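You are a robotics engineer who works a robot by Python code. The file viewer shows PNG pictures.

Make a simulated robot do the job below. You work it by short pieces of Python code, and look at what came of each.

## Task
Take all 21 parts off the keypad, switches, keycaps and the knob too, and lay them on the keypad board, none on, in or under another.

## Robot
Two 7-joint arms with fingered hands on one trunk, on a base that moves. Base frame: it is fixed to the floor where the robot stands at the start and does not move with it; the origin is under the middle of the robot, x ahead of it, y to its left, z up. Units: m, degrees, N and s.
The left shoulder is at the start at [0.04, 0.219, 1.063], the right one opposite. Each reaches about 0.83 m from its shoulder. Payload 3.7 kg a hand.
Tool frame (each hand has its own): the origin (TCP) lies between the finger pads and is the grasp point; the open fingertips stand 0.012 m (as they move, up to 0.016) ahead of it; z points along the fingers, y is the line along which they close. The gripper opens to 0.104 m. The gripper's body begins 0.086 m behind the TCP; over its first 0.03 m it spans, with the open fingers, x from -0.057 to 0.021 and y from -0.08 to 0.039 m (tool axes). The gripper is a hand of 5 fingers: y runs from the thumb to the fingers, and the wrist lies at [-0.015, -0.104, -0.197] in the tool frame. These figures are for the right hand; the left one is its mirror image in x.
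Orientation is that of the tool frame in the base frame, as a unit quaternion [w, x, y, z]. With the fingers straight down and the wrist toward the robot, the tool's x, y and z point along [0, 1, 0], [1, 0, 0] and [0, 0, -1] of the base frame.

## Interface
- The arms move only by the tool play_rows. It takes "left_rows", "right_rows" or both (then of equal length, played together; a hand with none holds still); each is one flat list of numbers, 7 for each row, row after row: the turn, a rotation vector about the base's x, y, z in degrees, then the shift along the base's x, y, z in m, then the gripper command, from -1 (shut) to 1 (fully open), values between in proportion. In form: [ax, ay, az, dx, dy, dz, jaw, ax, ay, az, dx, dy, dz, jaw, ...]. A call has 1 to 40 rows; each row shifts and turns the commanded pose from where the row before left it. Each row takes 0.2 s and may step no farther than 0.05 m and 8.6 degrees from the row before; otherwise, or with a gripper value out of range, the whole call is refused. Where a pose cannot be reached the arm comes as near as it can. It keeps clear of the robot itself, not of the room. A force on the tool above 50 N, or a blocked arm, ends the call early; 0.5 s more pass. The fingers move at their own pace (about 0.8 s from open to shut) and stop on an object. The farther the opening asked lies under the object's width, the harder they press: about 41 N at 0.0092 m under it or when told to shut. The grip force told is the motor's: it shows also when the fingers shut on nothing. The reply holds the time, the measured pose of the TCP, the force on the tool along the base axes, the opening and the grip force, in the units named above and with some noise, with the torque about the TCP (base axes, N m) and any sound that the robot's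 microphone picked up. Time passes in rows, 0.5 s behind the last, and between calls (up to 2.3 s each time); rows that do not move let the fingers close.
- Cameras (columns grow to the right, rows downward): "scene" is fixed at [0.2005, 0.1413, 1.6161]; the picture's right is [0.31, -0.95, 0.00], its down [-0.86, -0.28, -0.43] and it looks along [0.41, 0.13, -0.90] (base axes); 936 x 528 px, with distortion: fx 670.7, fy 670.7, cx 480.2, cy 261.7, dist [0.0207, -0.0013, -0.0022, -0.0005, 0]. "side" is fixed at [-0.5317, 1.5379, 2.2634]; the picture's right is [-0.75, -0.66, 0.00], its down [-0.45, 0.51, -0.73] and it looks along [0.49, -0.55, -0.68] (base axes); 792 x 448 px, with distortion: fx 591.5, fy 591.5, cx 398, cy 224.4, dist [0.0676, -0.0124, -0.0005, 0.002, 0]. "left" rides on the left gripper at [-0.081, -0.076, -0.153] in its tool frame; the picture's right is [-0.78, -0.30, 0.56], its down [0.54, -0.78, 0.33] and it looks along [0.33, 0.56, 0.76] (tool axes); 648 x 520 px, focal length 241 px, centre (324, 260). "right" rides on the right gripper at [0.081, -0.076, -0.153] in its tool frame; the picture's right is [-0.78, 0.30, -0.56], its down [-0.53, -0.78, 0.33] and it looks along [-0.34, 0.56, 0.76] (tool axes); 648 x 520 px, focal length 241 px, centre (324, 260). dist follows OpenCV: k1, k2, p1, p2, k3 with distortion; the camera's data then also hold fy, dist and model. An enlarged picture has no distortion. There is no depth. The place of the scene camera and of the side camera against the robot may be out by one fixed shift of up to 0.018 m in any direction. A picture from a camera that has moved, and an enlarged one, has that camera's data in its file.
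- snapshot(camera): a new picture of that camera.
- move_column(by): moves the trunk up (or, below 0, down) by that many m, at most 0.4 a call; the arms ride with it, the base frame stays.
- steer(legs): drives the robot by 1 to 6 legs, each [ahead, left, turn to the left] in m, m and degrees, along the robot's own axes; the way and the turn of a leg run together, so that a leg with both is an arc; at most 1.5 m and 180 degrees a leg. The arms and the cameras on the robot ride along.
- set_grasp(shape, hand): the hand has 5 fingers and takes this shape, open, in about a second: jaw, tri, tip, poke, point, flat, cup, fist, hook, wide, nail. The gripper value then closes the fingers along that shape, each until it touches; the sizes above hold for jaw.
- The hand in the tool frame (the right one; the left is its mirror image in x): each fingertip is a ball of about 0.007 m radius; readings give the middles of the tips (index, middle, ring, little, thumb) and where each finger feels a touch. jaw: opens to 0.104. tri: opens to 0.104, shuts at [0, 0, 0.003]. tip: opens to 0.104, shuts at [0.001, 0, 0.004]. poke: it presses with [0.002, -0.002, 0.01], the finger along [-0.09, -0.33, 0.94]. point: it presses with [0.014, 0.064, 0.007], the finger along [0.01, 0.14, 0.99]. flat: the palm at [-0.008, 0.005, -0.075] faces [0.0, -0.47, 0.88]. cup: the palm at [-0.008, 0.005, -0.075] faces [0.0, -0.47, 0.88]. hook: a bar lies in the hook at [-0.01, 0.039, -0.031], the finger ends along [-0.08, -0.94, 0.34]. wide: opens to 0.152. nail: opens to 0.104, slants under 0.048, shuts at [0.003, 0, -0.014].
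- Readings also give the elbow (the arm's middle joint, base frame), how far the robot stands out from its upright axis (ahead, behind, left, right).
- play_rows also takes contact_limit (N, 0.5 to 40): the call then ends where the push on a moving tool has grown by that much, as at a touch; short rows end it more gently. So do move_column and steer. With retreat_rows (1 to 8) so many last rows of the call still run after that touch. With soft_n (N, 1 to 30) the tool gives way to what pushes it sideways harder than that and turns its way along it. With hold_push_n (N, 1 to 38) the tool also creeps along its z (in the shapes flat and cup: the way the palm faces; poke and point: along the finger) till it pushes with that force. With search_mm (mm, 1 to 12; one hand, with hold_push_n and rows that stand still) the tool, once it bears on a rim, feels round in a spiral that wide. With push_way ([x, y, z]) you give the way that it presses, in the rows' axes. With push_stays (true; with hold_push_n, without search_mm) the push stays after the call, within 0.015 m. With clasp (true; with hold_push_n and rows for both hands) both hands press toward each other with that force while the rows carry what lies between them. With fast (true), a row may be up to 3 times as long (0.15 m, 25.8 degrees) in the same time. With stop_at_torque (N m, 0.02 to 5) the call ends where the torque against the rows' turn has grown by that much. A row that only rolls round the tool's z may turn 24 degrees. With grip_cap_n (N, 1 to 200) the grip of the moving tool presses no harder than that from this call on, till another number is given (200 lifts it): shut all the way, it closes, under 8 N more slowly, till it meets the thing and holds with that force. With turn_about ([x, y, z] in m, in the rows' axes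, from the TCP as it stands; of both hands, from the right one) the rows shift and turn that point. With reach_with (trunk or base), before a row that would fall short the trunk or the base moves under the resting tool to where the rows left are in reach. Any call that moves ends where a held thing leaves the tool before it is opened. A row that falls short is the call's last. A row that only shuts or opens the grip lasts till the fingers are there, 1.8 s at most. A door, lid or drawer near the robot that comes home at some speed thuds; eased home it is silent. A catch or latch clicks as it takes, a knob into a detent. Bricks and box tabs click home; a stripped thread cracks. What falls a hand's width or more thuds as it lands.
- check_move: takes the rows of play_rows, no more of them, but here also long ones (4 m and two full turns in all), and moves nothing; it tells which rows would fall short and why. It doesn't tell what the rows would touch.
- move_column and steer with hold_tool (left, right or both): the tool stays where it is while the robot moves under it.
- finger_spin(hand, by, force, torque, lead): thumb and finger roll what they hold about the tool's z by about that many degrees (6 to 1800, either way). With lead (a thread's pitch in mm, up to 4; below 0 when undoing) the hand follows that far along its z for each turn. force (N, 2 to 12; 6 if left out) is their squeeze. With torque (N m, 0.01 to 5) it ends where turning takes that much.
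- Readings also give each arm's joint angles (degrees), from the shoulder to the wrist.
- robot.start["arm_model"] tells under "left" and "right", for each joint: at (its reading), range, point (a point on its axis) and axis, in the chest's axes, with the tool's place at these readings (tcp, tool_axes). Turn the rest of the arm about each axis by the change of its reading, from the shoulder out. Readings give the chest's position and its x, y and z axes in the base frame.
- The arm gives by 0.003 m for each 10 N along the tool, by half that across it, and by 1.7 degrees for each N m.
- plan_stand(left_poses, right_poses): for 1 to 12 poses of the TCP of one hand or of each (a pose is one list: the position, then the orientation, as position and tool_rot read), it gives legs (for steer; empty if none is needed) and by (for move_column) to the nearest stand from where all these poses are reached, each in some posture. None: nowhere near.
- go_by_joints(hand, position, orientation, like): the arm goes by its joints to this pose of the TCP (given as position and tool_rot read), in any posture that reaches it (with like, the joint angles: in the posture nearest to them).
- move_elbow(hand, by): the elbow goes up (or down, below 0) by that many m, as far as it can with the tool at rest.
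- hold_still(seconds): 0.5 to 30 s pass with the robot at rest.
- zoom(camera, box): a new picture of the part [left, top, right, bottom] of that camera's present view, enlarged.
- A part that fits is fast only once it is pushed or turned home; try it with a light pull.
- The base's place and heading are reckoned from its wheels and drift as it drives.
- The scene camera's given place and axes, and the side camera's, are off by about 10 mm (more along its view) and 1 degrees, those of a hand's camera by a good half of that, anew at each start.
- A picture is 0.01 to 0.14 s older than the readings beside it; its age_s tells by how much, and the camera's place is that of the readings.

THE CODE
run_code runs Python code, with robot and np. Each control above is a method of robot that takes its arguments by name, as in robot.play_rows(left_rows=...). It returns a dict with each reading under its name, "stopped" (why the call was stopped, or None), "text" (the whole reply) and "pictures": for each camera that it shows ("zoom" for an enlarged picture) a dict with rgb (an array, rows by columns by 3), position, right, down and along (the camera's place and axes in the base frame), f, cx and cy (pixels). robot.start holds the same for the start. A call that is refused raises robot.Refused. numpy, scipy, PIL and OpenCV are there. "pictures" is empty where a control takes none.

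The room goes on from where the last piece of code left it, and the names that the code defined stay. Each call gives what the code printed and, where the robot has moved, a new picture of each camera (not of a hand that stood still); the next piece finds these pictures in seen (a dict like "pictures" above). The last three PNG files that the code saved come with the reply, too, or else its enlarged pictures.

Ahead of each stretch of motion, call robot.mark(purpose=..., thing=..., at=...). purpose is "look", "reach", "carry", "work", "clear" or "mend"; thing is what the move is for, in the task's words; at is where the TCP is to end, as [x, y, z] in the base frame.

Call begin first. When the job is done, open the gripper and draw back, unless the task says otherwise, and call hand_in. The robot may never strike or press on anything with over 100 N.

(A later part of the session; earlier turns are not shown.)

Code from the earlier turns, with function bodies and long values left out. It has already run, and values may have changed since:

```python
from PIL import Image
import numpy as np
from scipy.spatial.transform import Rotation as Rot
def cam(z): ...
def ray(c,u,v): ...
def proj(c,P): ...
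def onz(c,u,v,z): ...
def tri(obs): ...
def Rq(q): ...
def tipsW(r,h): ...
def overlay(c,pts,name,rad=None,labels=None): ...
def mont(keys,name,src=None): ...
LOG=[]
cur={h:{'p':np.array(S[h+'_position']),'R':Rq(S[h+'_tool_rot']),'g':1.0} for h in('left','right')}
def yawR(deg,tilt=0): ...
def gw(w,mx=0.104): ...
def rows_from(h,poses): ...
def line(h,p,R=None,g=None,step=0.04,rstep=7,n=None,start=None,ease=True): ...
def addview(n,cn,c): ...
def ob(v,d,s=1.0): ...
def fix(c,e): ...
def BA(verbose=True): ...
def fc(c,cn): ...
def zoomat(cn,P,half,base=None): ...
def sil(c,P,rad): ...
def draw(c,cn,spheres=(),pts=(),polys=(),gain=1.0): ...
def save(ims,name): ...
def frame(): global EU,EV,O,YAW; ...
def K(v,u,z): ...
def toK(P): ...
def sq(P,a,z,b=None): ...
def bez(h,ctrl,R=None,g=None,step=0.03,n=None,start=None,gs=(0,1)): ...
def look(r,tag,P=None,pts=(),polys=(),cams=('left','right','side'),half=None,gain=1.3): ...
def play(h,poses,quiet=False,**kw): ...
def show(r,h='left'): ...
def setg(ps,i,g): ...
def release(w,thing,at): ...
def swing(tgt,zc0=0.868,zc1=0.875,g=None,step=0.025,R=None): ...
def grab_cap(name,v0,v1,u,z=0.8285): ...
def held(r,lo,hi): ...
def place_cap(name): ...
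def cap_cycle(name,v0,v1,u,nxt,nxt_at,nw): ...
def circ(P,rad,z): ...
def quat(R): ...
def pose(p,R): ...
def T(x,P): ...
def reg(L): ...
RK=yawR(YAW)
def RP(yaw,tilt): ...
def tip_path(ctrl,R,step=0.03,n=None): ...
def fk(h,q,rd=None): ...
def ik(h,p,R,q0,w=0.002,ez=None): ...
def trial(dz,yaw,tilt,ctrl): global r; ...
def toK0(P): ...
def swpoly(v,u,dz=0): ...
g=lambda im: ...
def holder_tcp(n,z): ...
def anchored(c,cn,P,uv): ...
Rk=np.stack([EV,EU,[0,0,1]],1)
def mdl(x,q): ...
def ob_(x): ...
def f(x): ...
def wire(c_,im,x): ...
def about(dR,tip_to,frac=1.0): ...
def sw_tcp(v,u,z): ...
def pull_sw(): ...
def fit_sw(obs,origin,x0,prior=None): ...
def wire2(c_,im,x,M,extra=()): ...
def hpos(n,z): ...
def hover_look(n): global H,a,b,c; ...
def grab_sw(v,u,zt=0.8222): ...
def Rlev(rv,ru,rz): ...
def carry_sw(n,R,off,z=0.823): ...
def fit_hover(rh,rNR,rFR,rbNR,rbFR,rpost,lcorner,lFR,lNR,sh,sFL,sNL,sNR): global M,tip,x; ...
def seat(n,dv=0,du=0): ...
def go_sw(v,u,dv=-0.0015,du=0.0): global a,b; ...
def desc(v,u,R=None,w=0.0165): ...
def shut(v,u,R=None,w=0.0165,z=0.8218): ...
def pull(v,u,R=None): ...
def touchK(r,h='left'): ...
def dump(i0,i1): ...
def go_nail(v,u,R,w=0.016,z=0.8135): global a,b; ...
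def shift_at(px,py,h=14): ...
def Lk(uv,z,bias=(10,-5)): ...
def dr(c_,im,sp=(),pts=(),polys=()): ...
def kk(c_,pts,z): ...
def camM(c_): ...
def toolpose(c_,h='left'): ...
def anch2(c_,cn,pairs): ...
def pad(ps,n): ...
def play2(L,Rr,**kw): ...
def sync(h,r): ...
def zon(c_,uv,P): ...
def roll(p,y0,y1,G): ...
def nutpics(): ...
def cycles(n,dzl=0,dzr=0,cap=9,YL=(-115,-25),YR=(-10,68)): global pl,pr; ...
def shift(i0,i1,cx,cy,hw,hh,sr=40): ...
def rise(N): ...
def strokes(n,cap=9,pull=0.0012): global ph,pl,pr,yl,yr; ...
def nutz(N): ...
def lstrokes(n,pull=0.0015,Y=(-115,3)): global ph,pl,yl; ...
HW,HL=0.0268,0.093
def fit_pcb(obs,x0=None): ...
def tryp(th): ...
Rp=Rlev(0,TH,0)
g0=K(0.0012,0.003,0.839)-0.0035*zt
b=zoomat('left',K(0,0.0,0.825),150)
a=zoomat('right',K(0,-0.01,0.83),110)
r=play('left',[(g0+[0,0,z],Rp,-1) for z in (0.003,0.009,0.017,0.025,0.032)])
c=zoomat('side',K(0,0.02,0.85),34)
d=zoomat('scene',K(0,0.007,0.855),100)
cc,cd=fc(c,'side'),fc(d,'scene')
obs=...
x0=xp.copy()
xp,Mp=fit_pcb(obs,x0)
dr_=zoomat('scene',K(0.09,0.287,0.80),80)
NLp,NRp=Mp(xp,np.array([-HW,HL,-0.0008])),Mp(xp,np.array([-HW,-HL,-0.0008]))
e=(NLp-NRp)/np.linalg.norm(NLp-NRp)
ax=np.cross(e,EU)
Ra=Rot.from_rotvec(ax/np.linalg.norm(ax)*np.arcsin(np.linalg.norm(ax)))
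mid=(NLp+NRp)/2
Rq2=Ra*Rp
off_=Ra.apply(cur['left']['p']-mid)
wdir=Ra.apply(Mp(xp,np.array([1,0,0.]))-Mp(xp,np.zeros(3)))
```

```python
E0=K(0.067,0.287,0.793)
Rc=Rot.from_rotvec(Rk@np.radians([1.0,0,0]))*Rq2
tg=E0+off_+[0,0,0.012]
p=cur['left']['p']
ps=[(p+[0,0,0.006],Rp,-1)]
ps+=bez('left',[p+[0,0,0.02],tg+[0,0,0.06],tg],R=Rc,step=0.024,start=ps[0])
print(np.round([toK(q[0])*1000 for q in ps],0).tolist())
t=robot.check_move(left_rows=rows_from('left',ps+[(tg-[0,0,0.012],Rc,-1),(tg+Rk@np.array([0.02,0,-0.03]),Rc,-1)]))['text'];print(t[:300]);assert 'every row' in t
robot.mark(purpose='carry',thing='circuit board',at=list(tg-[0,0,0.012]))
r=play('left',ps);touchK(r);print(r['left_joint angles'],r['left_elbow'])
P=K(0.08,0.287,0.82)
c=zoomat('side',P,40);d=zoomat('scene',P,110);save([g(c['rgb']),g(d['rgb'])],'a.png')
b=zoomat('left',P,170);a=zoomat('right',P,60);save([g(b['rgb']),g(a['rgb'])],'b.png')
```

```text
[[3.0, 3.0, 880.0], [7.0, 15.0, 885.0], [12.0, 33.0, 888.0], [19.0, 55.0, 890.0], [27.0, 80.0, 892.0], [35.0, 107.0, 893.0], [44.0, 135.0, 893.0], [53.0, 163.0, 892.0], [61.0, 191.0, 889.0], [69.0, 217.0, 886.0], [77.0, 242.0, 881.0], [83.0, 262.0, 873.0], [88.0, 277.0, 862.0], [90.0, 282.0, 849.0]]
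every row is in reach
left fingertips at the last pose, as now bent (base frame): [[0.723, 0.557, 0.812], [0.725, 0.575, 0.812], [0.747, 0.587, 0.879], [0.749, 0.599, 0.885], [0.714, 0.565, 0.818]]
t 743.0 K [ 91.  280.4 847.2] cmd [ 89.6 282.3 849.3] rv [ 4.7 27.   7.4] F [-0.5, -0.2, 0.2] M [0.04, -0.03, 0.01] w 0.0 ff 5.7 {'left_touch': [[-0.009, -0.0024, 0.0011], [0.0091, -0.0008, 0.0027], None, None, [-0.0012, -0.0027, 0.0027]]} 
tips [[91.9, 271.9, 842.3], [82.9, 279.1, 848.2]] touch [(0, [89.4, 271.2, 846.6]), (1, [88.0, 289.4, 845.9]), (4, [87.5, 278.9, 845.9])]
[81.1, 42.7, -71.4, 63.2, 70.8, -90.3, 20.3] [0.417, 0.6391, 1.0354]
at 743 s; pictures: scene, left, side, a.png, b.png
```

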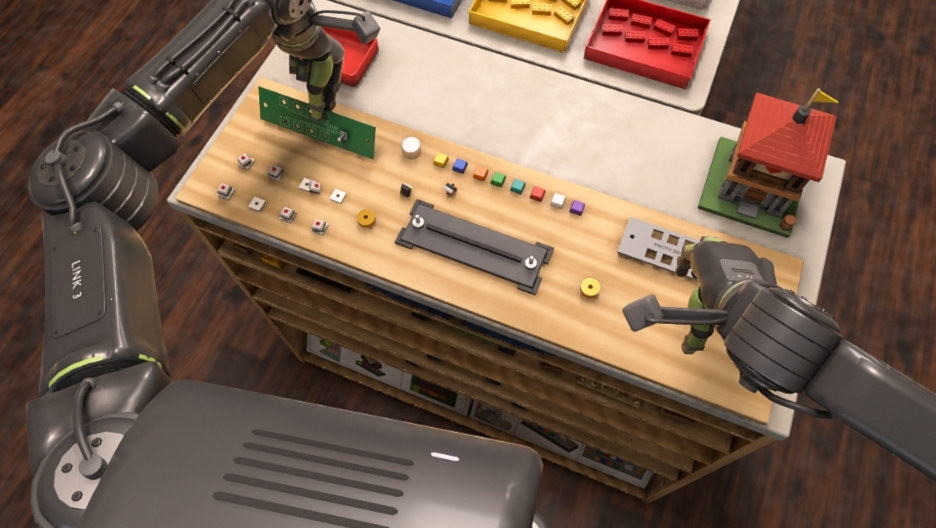

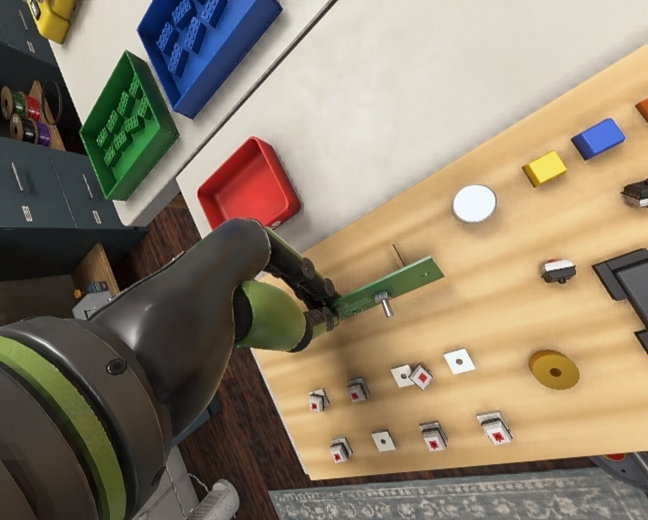

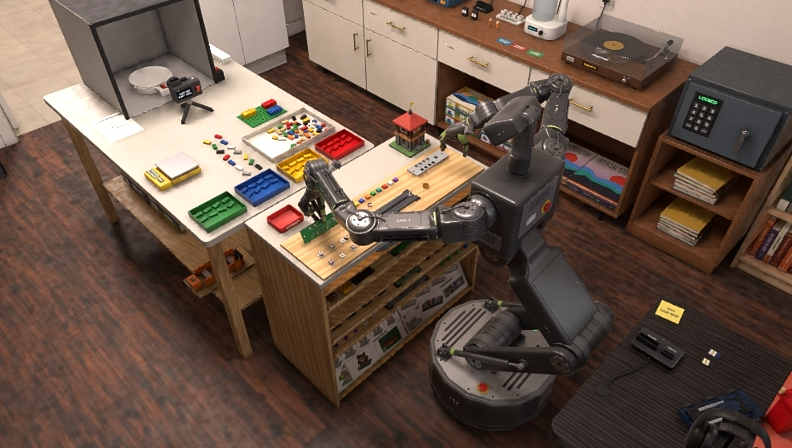

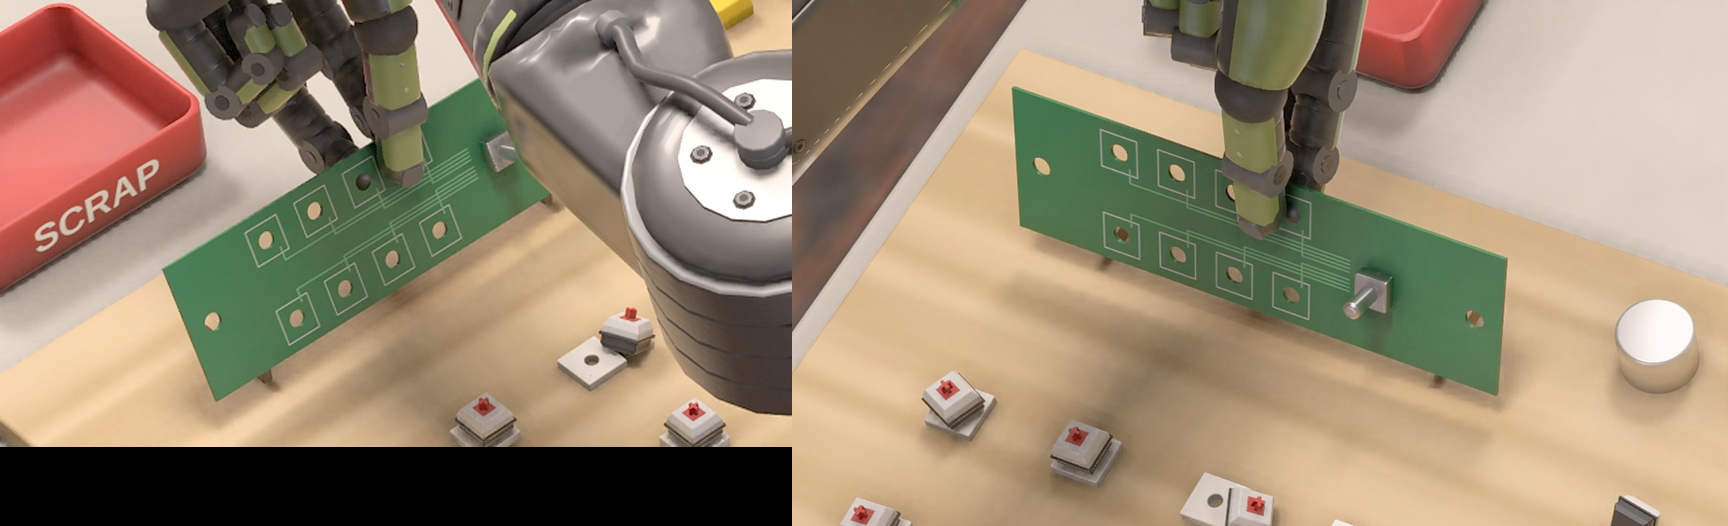

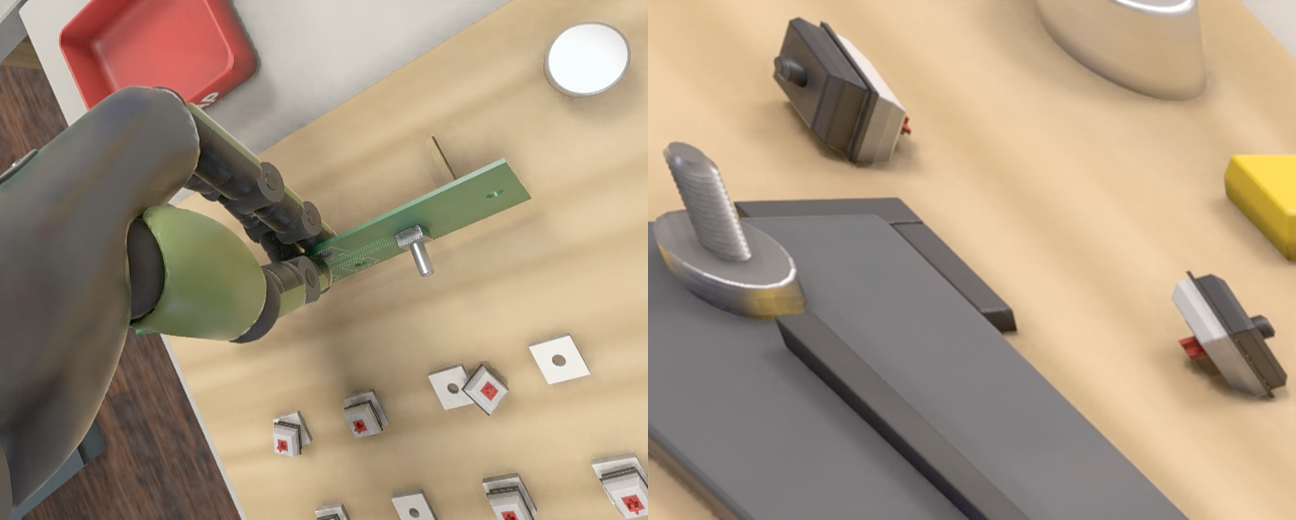

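```python
P=K(0.085,0.285,0.82)
c=zoomat('side',P,66); d=zoomat('scene',P,110)
l=robot.snapshot(camera='left')['pictures']['left']
save([g(c['rgb'])],'a.png'); save([g(d['rgb'])],'b.png'); save([g(l['rgb'])],'c.png')
print(c['rgb'].shape,d['rgb'].shape)
touchK(LOG[-1]); show(LOG[-1])
```

```text
(447, 792, 3) (526, 936, 3)
tips [[91.9, 271.9, 842.3], [82.9, 279.1, 848.2]] touch [(0, [89.4, 271.2, 846.6]), (1, [88.0, 289.4, 845.9]), (4, [87.5, 278.9, 845.9])]
t 743.0 K [ 91.  280.4 847.2] cmd [ 89.6 282.3 849.3] rv [ 4.7 27.   7.4] F [-0.5, -0.2, 0.2] M [0.04, -0.03, 0.01] w 0.0 ff 5.7 {'left_touch': [[-0.009, -0.0024, 0.0011], [0.0091, -0.0008, 0.0027], None, None, [-0.0012, -0.0027, 0.0027]]}
at 743 s; pictures: a.png, b.png, c.png
```

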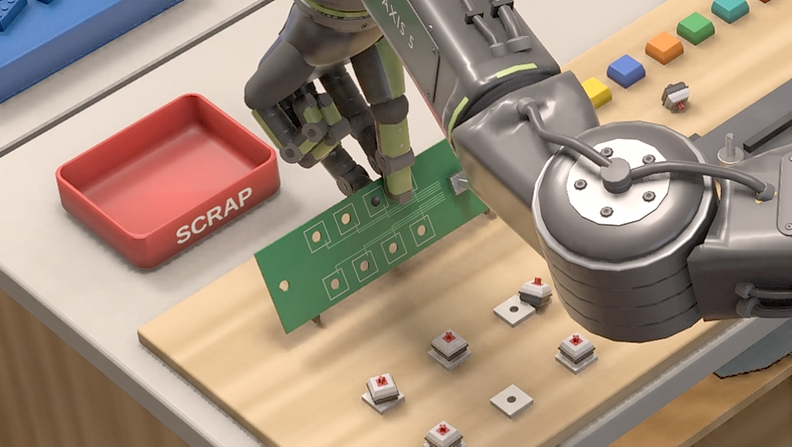

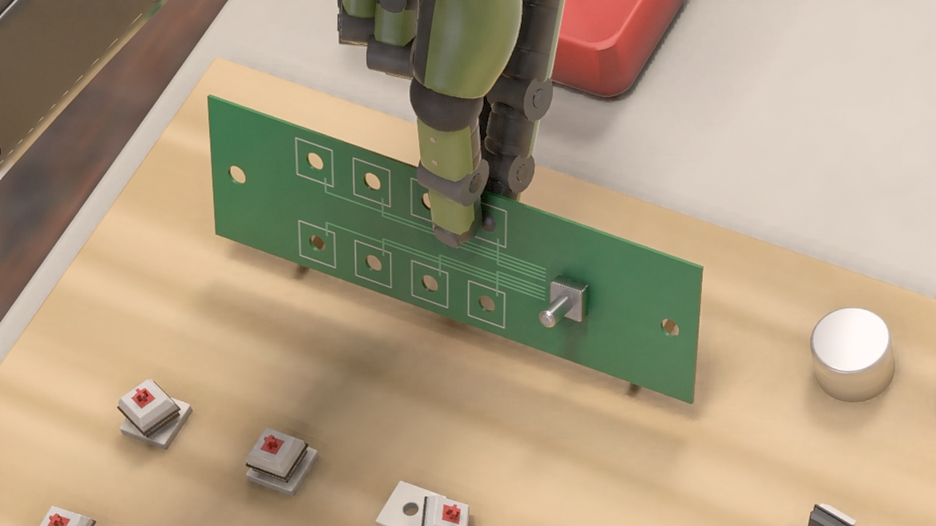

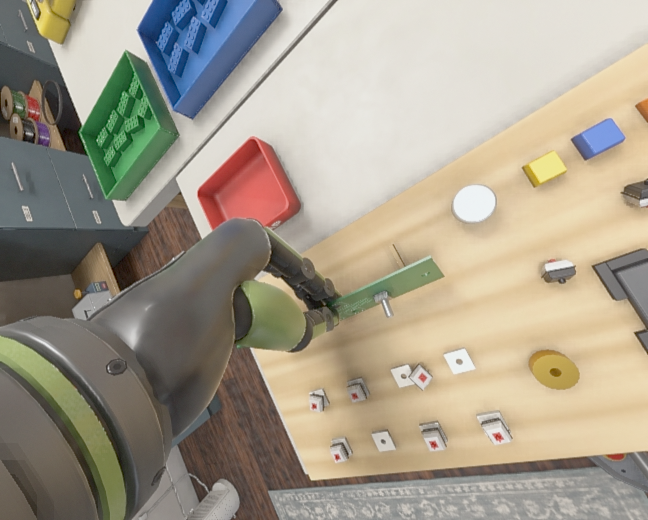

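```python
cd_,cc_=fc(d,'scene'),fc(c,'side')
try:
    obs=[(cd_,(HW,HL,0),np.array([208,95]),1),(cd_,(-HW,HL,0),np.array([216,234]),1),(cd_,(HW,-HL,0),np.array([703,266]),1),(cd_,(-HW,-HL,0),np.array([694,403]),1),
     (cc_,(HW,HL,0),np.array([254,252]),1),(cc_,(-HW,HL,0),np.array([287,334]),1)]
    x,M=fit_pcb(obs,np.array([0.08,0.28,0.02,0,-1.13,0]))
except Exception as e: print(e)
kk(cd_,[(300,275),(632,393)],0.795)
kk(cc_,[(321,324)],0.795)
```

```text
centre [ 81.9 287.2 830.8] rot [  1.5 -65.8  -0.3] res [ 0.9  0.4 -0.3 -0.6  0.3  0.2 -1.3 -0.9  1.   1.9  0.2 -0.4]
NL [ 70.1 380.7 808.5] FL [ 92.1 379.7 857.4] NR [ 71.7 194.7 804.2] FR [ 93.7 193.8 853.1] holeL [ 81.2 370.2 832.7] holeR [ 82.6 204.3 828.9] 
[[73.2, 352.6], [72.5, 220.1]] mean [ 72.8 286.3 795. ]
[[74.0, 354.2]] mean [ 74.  354.2 795. ]
at 743 s; pictures: none, as the robot has not moved
```

```python
p0=toK(cur['left']['p'])
tg=K(p0[0]-0.003,p0[1],p0[2]-0.0135)
robot.mark(purpose='carry',thing='PCB',at=tg.tolist())
ps=line('left',K(p0[0]-0.003,p0[1],p0[2]-0.007),n=2)
ps+=line('left',tg,n=4,start=ps[-1],ease=False)
r=play('left',ps,contact_limit=2.0)
touchK(r)
P=K(0.085,0.285,0.82)
c=zoomat('side',P,66); d=zoomat('scene',P,110)
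save([g(c['rgb'])],'a.png'); save([g(d['rgb'])],'b.png')
```

```text
t 745.6 K [ 87.9 280.6 835. ] cmd [ 86.6 282.3 835.8] rv [ 4.6 27.1  7.4] F [0.5, 0.0, 1.0] M [-0.01, 0.03, 0.01] w 0.0 ff 6.2 {'left_touch': [[-0.0084, -0.0026, 0.0015], [0.009, -0.0002, 0.0048], None, None, [-0.0013, -0.0038, 0.003]]} STOP stopped in row 6 (left hand): the force on the tool changed by as much as was asked; the commanded pose now lies on the row's line, as far along as the tool got
tips [[88.8, 272.1, 830.1], [79.7, 279.3, 836.0]] touch [(0, [85.8, 272.0, 834.2]), (1, [84.5, 289.6, 831.5]), (4, [83.3, 278.9, 834.0])]
at 746 s; pictures: scene, left, side, a.png, b.png
```

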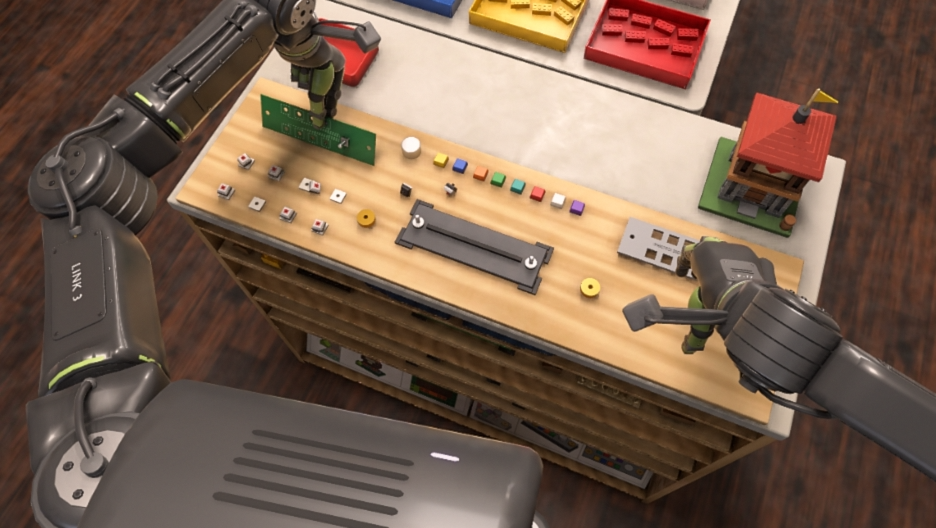

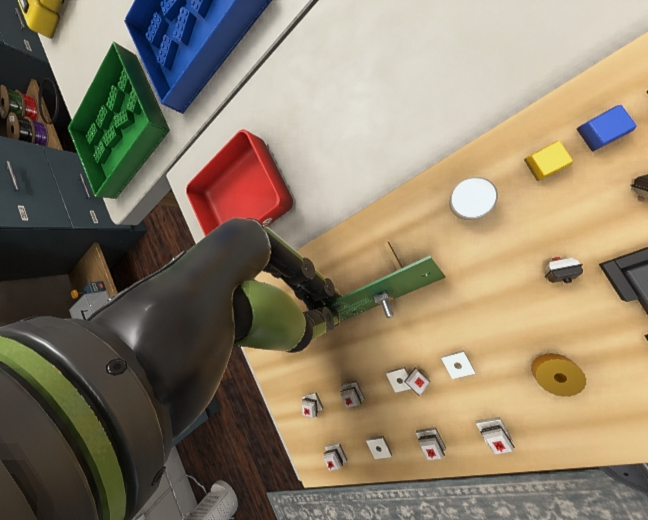

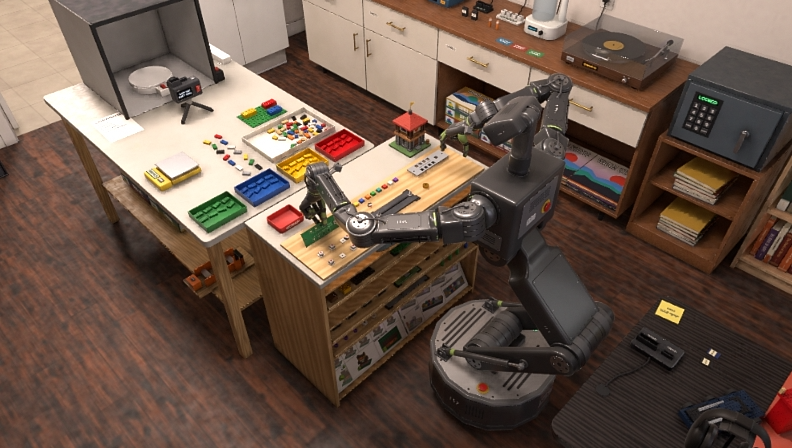

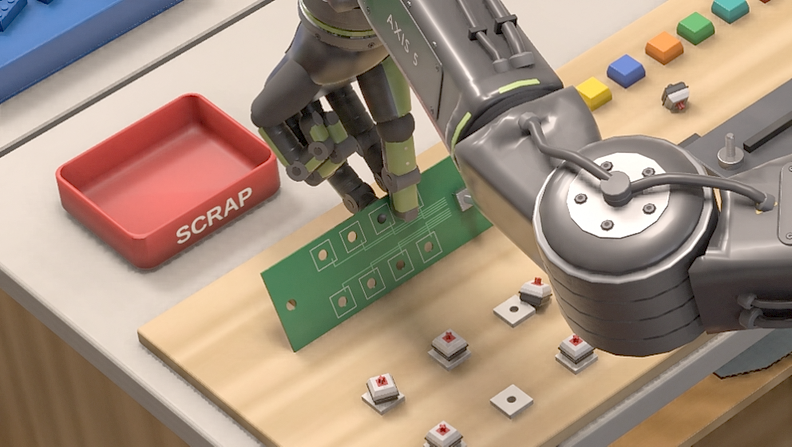

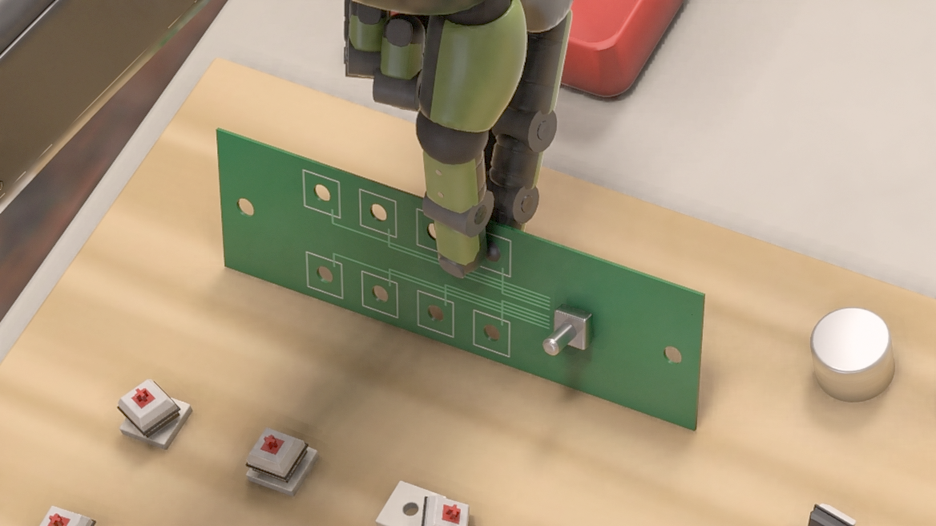

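```python
tab={}
for r_ in LOG[-60:]:
    for h in('left','right'):
        try:
            ft=np.array(r_[h+'_fingertips']); w=r_[h+'_grip_width']
            tab[(h,round(w,3))]=np.round(ft[[0,1,2,4]]*1000,1).tolist()
        except Exception as e: pass
for k in sorted(tab): print(k,tab[k])
print(np.round([toK(t_)*1000 for t_ in tipsW(LOG[-1],'left')],1))
```

```text
('left', 0.0) [[-8.9, 1.9, 3.8], [9.5, 5.5, 3.6], [25.1, -4.2, -64.9], [-0.3, -7.8, 2.8]]
('left', 0.002) [[-3.9, 6.8, -14.4], [8.1, -3.7, -54.2], [24.7, -5.1, -62.4], [-3.1, -8.9, -14.7]]
('left', 0.006) [[-3.6, 8.7, -13.8], [9.2, -4.0, -50.9], [25.3, -7.3, -57.4], [-1.6, -12.2, -14.4]]
('left', 0.007) [[-3.6, 8.7, -13.8], [9.2, -4.0, -50.9], [25.3, -7.3, -57.4], [-1.6, -12.2, -14.4]]
('left', 0.009) [[-5.2, 6.9, -16.1], [9.0, -4.3, -51.1], [24.7, -7.3, -58.0], [-3.3, -8.7, -17.6]]
('left', 0.011) [[-2.7, 12.4, -15.0], [9.3, -3.9, -52.6], [24.6, -6.5, -60.1], [-2.7, -12.2, -16.3]]
('left', 0.014) [[-3.2, 13.7, -13.3], [8.0, -4.6, -53.8], [24.8, -7.1, -59.9], [-3.6, -14.4, -16.5]]
('left', 0.016) [[-2.7, 14.8, -14.1], [9.5, -4.5, -47.8], [25.3, -6.8, -55.0], [-2.2, -16.5, -15.9]]
('left', 0.018) [[0.2, 16.1, 4.1], [9.1, -3.8, -57.3], [25.1, -5.9, -63.3], [-0.2, -18.0, 3.0]]
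('left', 0.019) [[0.4, 16.3, 4.2], [8.7, -3.1, -59.2], [24.9, -3.5, -66.3], [-0.3, -20.3, 2.6]]
('left', 0.02) [[0.4, 14.9, 3.5], [8.7, -3.1, -59.2], [24.9, -3.5, -66.3], [-0.3, -20.3, 2.6]]
('left', 0.021) [[-0.9, 15.9, 4.8], [8.2, -1.2, -58.5], [24.6, -4.0, -65.9], [-0.3, -20.3, 2.6]]
('left', 0.026) [[-1.6, 20.9, -13.7], [9.2, -4.3, -47.7], [25.6, -7.1, -56.1], [-1.7, -21.1, -14.8]]
('left', 0.027) [[-2.1, 22.2, -13.6], [9.2, -4.3, -47.7], [25.6, -7.1, -56.1], [-1.7, -21.1, -14.8]]
('left', 0.032) [[-0.3, 24.6, 4.2], [8.7, -3.5, -47.3], [24.3, -7.5, -56.0], [-0.3, -24.4, 2.7]]
('left', 0.033) [[0.3, 23.9, 3.6], [9.0, -3.7, -46.7], [25.0, -8.4, -55.7], [0.1, -25.2, 2.7]]
('left', 0.034) [[0.3, 24.0, 3.9], [8.9, -4.3, -48.1], [24.5, -6.8, -55.0], [0.7, -23.5, 1.5]]
('left', 0.036) [[-8.0, 24.2, 4.4], [8.9, 25.6, 2.5], [24.0, -5.0, -61.3], [-0.4, -23.6, 2.6]]
('left', 0.039) [[-8.1, 26.0, 4.1], [7.6, 28.1, 3.9], [24.7, -6.1, -64.2], [0.8, -26.2, 3.4]]
('left', 0.041) [[-8.4, 27.9, 5.0], [7.5, 28.0, 4.2], [25.6, -6.6, -54.1], [-0.7, -29.4, 3.0]]
('left', 0.043) [[-7.9, 30.6, 3.2], [9.2, 28.4, 4.0], [24.9, -5.7, -62.7], [0.2, -29.0, 2.9]]
('left', 0.049) [[-8.8, 32.2, 3.7], [8.5, 31.9, 3.4], [24.9, -6.8, -58.0], [-0.6, -32.9, 2.6]]
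('left', 0.05) [[-9.5, 31.6, 3.7], [8.6, 33.2, 3.6], [25.0, -6.8, -60.8], [-0.3, -32.1, 3.5]]
('left', 0.064) [[-8.5, 40.3, 3.6], [7.8, 40.9, 3.2], [25.1, -6.6, -55.1], [-0.2, -40.7, 3.4]]
('left', 0.069) [[-8.4, 41.2, 4.2], [8.0, 40.9, 3.7], [25.1, -7.3, -56.1], [0.7, -42.7, 3.5]]
('left', 0.097) [[-9.1, 58.5, 3.2], [9.0, 54.5, 4.2], [25.4, -7.2, -54.7], [-0.4, -59.9, 2.0]]
('right', 0.0) [[1.5, 7.4, 5.0], [-9.4, -2.6, -59.6], [-25.3, -5.0, -65.3], [0.3, -12.2, 3.7]]
('right', 0.017) [[1.8, 13.2, 4.2], [-8.0, -1.7, -58.6], [-25.3, -5.0, -65.1], [0.6, -15.3, 2.9]]
('right', 0.021) [[-0.2, 17.2, 3.5], [-10.0, -2.4, -56.8], [-25.0, -5.2, -63.8], [-0.1, -19.1, 3.3]]
('right', 0.022) [[-0.2, 17.2, 3.5], [-8.0, -3.1, -57.7], [-26.0, -4.6, -63.1], [-0.1, -19.1, 3.3]]
('right', 0.023) [[0.6, 16.8, 4.2], [-7.7, -3.0, -58.9], [-24.5, -4.9, -65.3], [0.9, -18.3, 1.5]]
('right', 0.031) [[-0.4, 23.4, 3.5], [-9.4, -4.2, -47.9], [-24.5, -6.9, -56.5], [-0.4, -24.2, 3.0]]
('right', 0.032) [[-0.4, 23.5, 3.9], [-9.3, -3.9, -47.8], [-25.1, -7.1, -56.4], [-0.3, -24.2, 2.8]]
('right', 0.034) [[-0.1, 24.4, 4.5], [-7.8, -3.3, -47.2], [-24.7, -7.2, -56.2], [0.3, -24.4, 3.2]]
('right', 0.036) [[-0.2, 23.3, 3.7], [-9.3, -3.9, -47.8], [-24.7, -7.2, -55.0], [0.0, -23.6, 1.8]]
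('right', 0.037) [[0.3, 26.4, 3.4], [-8.1, -4.4, -47.4], [-24.8, -6.6, -54.6], [-0.1, -25.9, 3.1]]
('right', 0.038) [[-0.3, 26.0, 4.1], [-8.9, -4.5, -47.4], [-25.2, -6.9, -54.6], [0.1, -25.9, 2.5]]
('right', 0.039) [[-1.3, 26.1, 4.3], [-9.6, -4.4, -47.2], [-24.6, -6.1, -56.0], [-0.2, -27.2, 3.2]]
('right', 0.041) [[-1.3, 26.1, 4.3], [-9.6, -4.4, -47.2], [-25.1, -5.6, -56.6], [0.0, -28.8, 2.6]]
('right', 0.049) [[8.1, 30.9, 3.9], [-7.6, 31.8, 3.6], [-24.8, -5.1, -64.7], [1.1, -34.3, 3.3]]
('right', 0.05) [[8.1, 30.9, 3.9], [-7.6, 31.8, 3.6], [-24.5, -6.6, -60.5], [-0.6, -33.9, 3.4]]
('right', 0.074) [[8.8, 43.5, 4.1], [-8.3, 44.3, 3.8], [-25.5, -6.9, -56.4], [-0.7, -45.3, 2.6]]
('right', 0.077) [[8.8, 43.2, 3.5], [-8.7, 43.9, 4.3], [-24.8, -7.8, -54.7], [-0.2, -44.5, 3.0]]
('right', 0.091) [[0.2, 58.0, 2.1], [-9.1, -4.3, -47.5], [-24.9, -6.9, -56.3], [1.7, -56.7, 1.8]]
('right', 0.095) [[13.2, 62.2, 0.0], [-8.9, -7.7, -58.3], [-24.4, -10.0, -61.9], [18.1, 30.4, -27.0]]
('right', 0.1) [[7.6, 56.3, 3.3], [-8.7, 54.2, 4.1], [-24.6, -6.1, -56.0], [0.0, -58.9, 2.2]]
[[ 88.8 272.1 830.1]
 [ 90.  290.8 830. ]
 [111.3 303.9 896.4]
 [112.6 315.9 902.9]
 [ 79.7 279.3 836. ]]
at 746 s; pictures: none, as the robot has not moved
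```

```python
p0=toK(cur['left']['p']); R0=cur['left']['R']
tg=K(0.096,p0[1],0.8268)
n=12
ps=[]
for i in range(1,n+1):
    s=i/n
    ps.append((cur['left']['p']+(tg-cur['left']['p'])*s,R0,gw(0.002+0.062*s)))
print(robot.check_move(left_rows=rows_from('left',ps))['text'][:300])
robot.mark(purpose='carry',thing='PCB',at=tg.tolist())
r=play('left',ps,contact_limit=4.0)
touchK(r)
P=K(0.085,0.285,0.81)
c=zoomat('side',P,66); d=zoomat('scene',P,110)
save([g(c['rgb'])],'a.png'); save([g(d['rgb'])],'b.png')
```

```text
every row is in reach
left fingertips at the last pose, as now bent (base frame): [[0.709, 0.557, 0.821], [0.712, 0.576, 0.82], [0.735, 0.588, 0.887], [0.736, 0.599, 0.894], [0.701, 0.566, 0.827]]
t 748.4 K [ 96.8 280.4 824.6] cmd [ 96.  282.3 826.8] rv [ 4.6 27.1  7.2] F [0.1, 0.2, -0.3] M [-0.02, -0.01, -0.03] w 0.066 ff 0.1 {} 
tips [[130.5, 276.6, 802.7], [59.6, 275.7, 840.6]] touch []
at 748 s; pictures: scene, left, side, a.png, b.png
```

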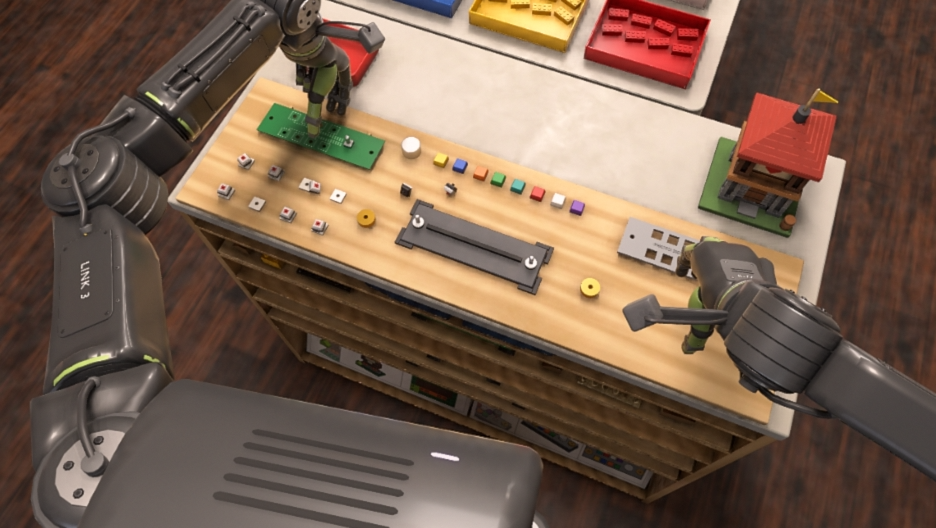

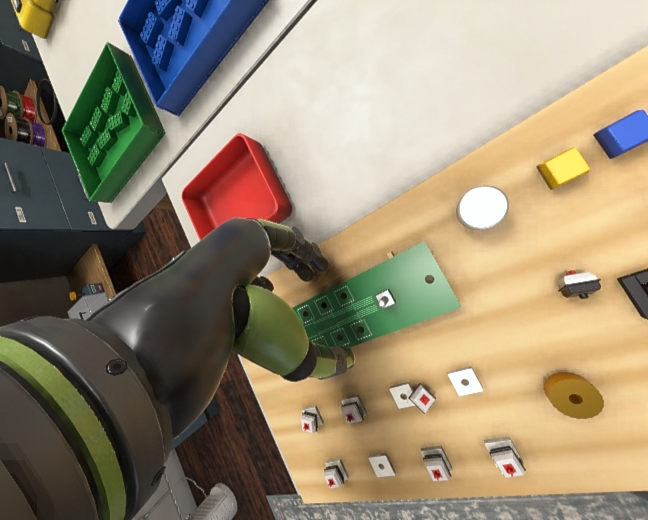

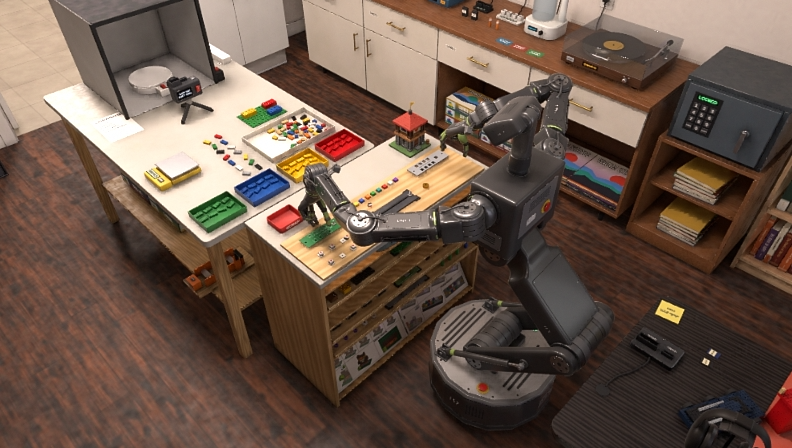

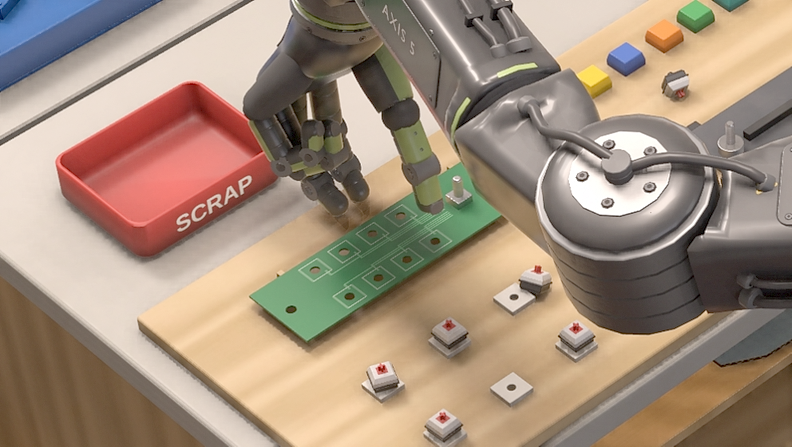

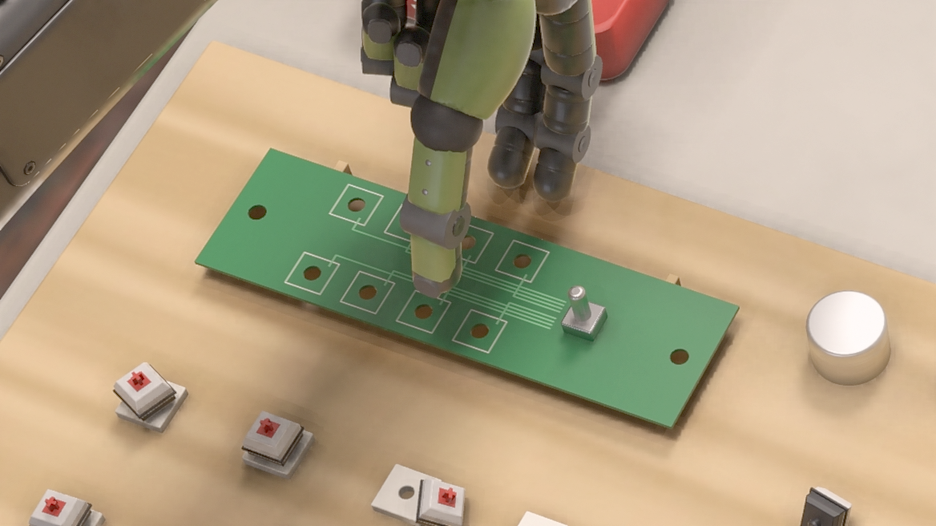

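```python
p0=toK(cur['left']['p'])
tg=K(-0.04,0.31,0.94)
ps=bez('left',[K(p0[0]+0.002,p0[1],0.90),K(0.06,0.29,0.94),tg],R=Rlev(0,10,5),g=gw(0.074),step=0.025)
print(robot.check_move(left_rows=rows_from('left',ps))['text'][:300])
robot.mark(purpose='clear',thing='PCB',at=tg.tolist())
r=play('left',ps)
```

```text
every row is in reach
left fingertips at the last pose, as now bent (base frame): [[0.613, 0.595, 0.929], [0.613, 0.612, 0.929], [0.578, 0.627, 0.996], [0.578, 0.638, 1.002], [0.536, 0.603, 0.943]]
t 750.8 K [-40.3 309.4 939.1] cmd [-40. 310. 940.] rv [0.7 9.7 4.6] F [0.0, -0.5, -0.1] M [0.02, 0.01, 0.0] w 0.0763 ff 0.0 {}
at 751 s; pictures: scene, left, side
```

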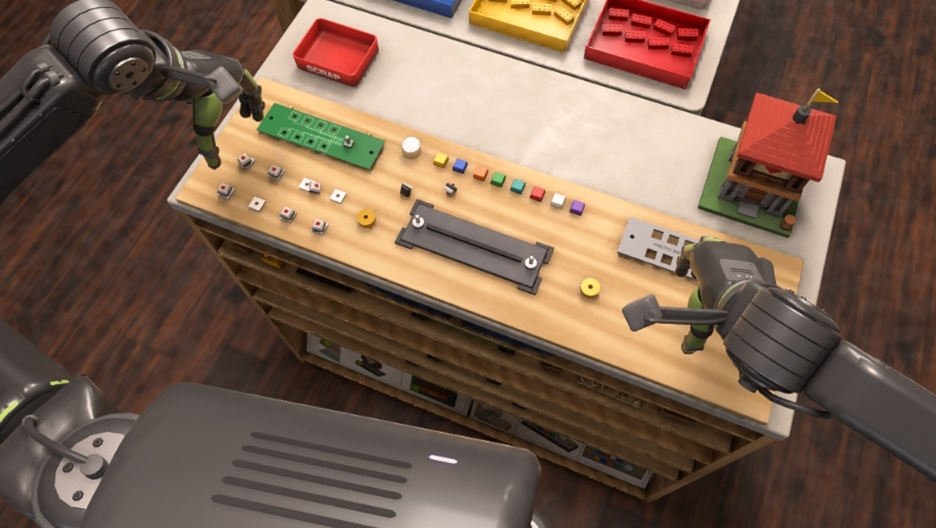

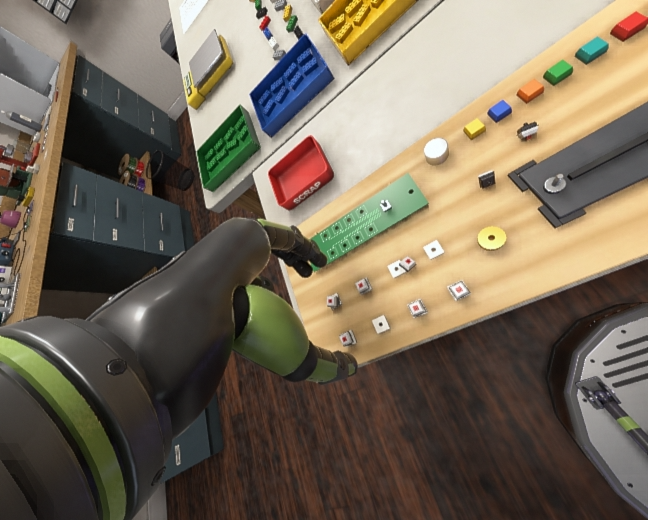

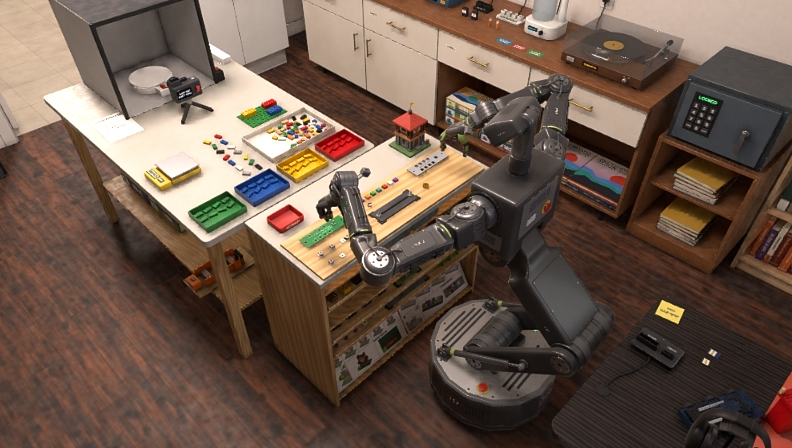

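```python
a=zoomat('scene',K(0.03,0.25,0.8),130)
b=zoomat('scene',K(0.03,0.0,0.8),130)
e=zoomat('side',K(0.03,-0.12,0.8),70)
save([g(a['rgb'])],'a.png'); save([g(b['rgb'])],'b.png'); save([g(e['rgb'])],'c.png')
```

```text
at 751 s; pictures: a.png, b.png, c.png
```

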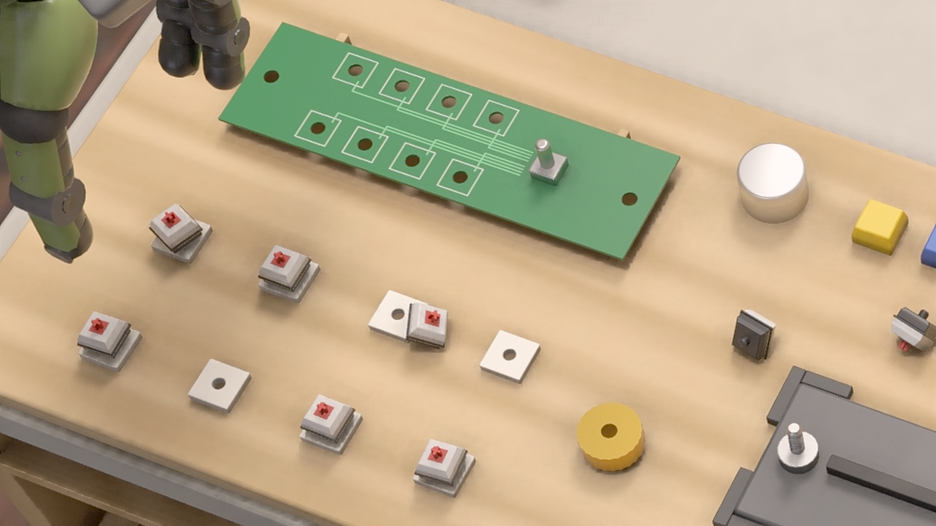

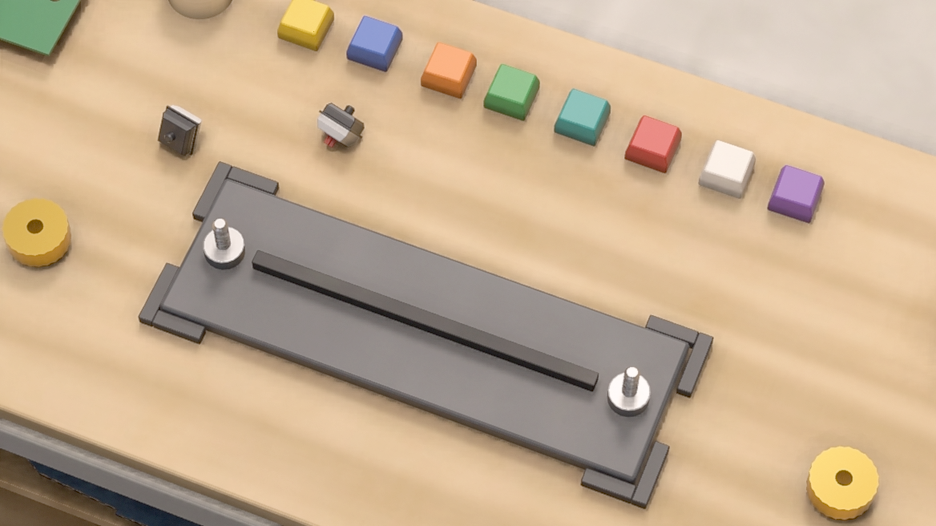

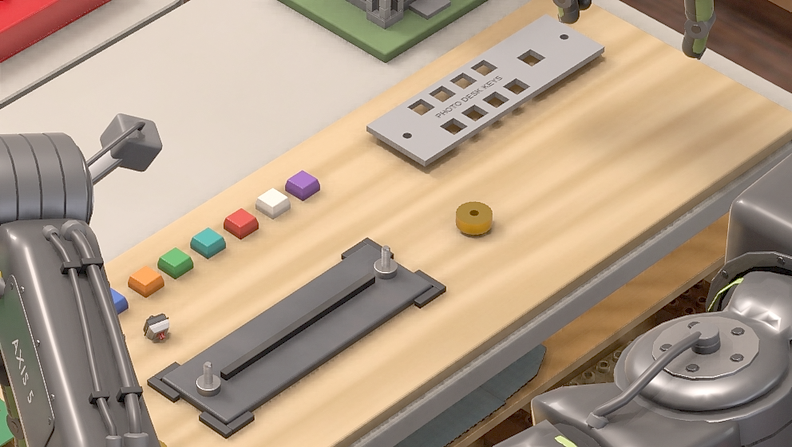

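```python
s0=robot.start['pictures']
n1=robot.snapshot(camera='scene')['pictures']['scene']; n2=robot.snapshot(camera='side')['pictures']['side']
Image.fromarray(np.vstack([s0['scene']['rgb'],n1['rgb']])).save('a.png')
Image.fromarray(np.vstack([s0['side']['rgb'],n2['rgb']])).save('b.png')
e=zoomat('scene',K(0.03,0.25,0.8),78)
save([g(e['rgb'])],'c.png')
```

```text
at 751 s; pictures: a.png, b.png, c.png
```

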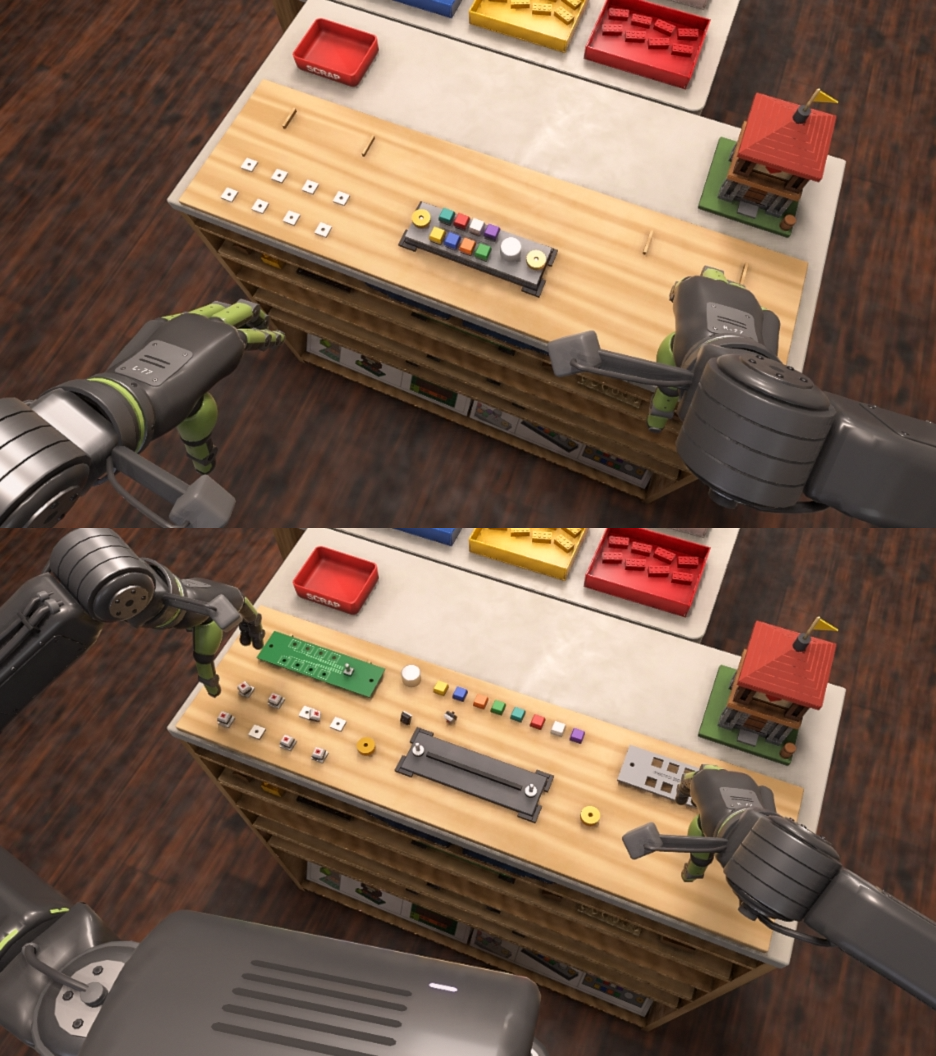

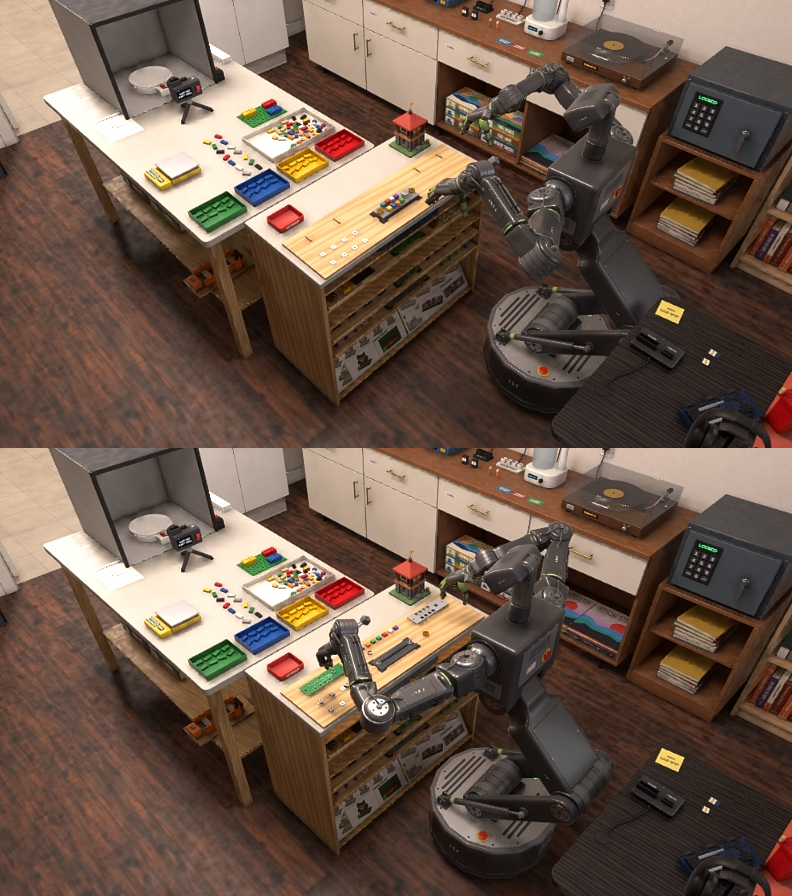

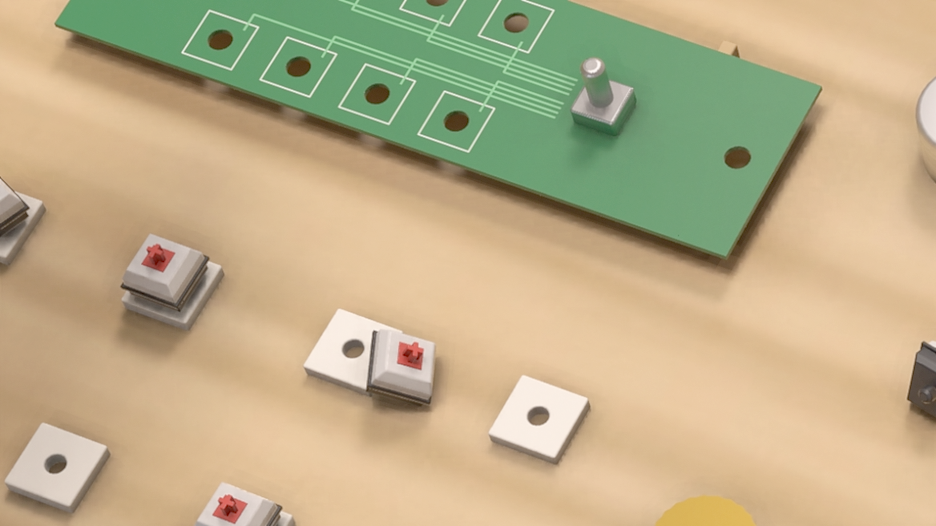

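Request:
hand_in()

```text
Handed in.
```

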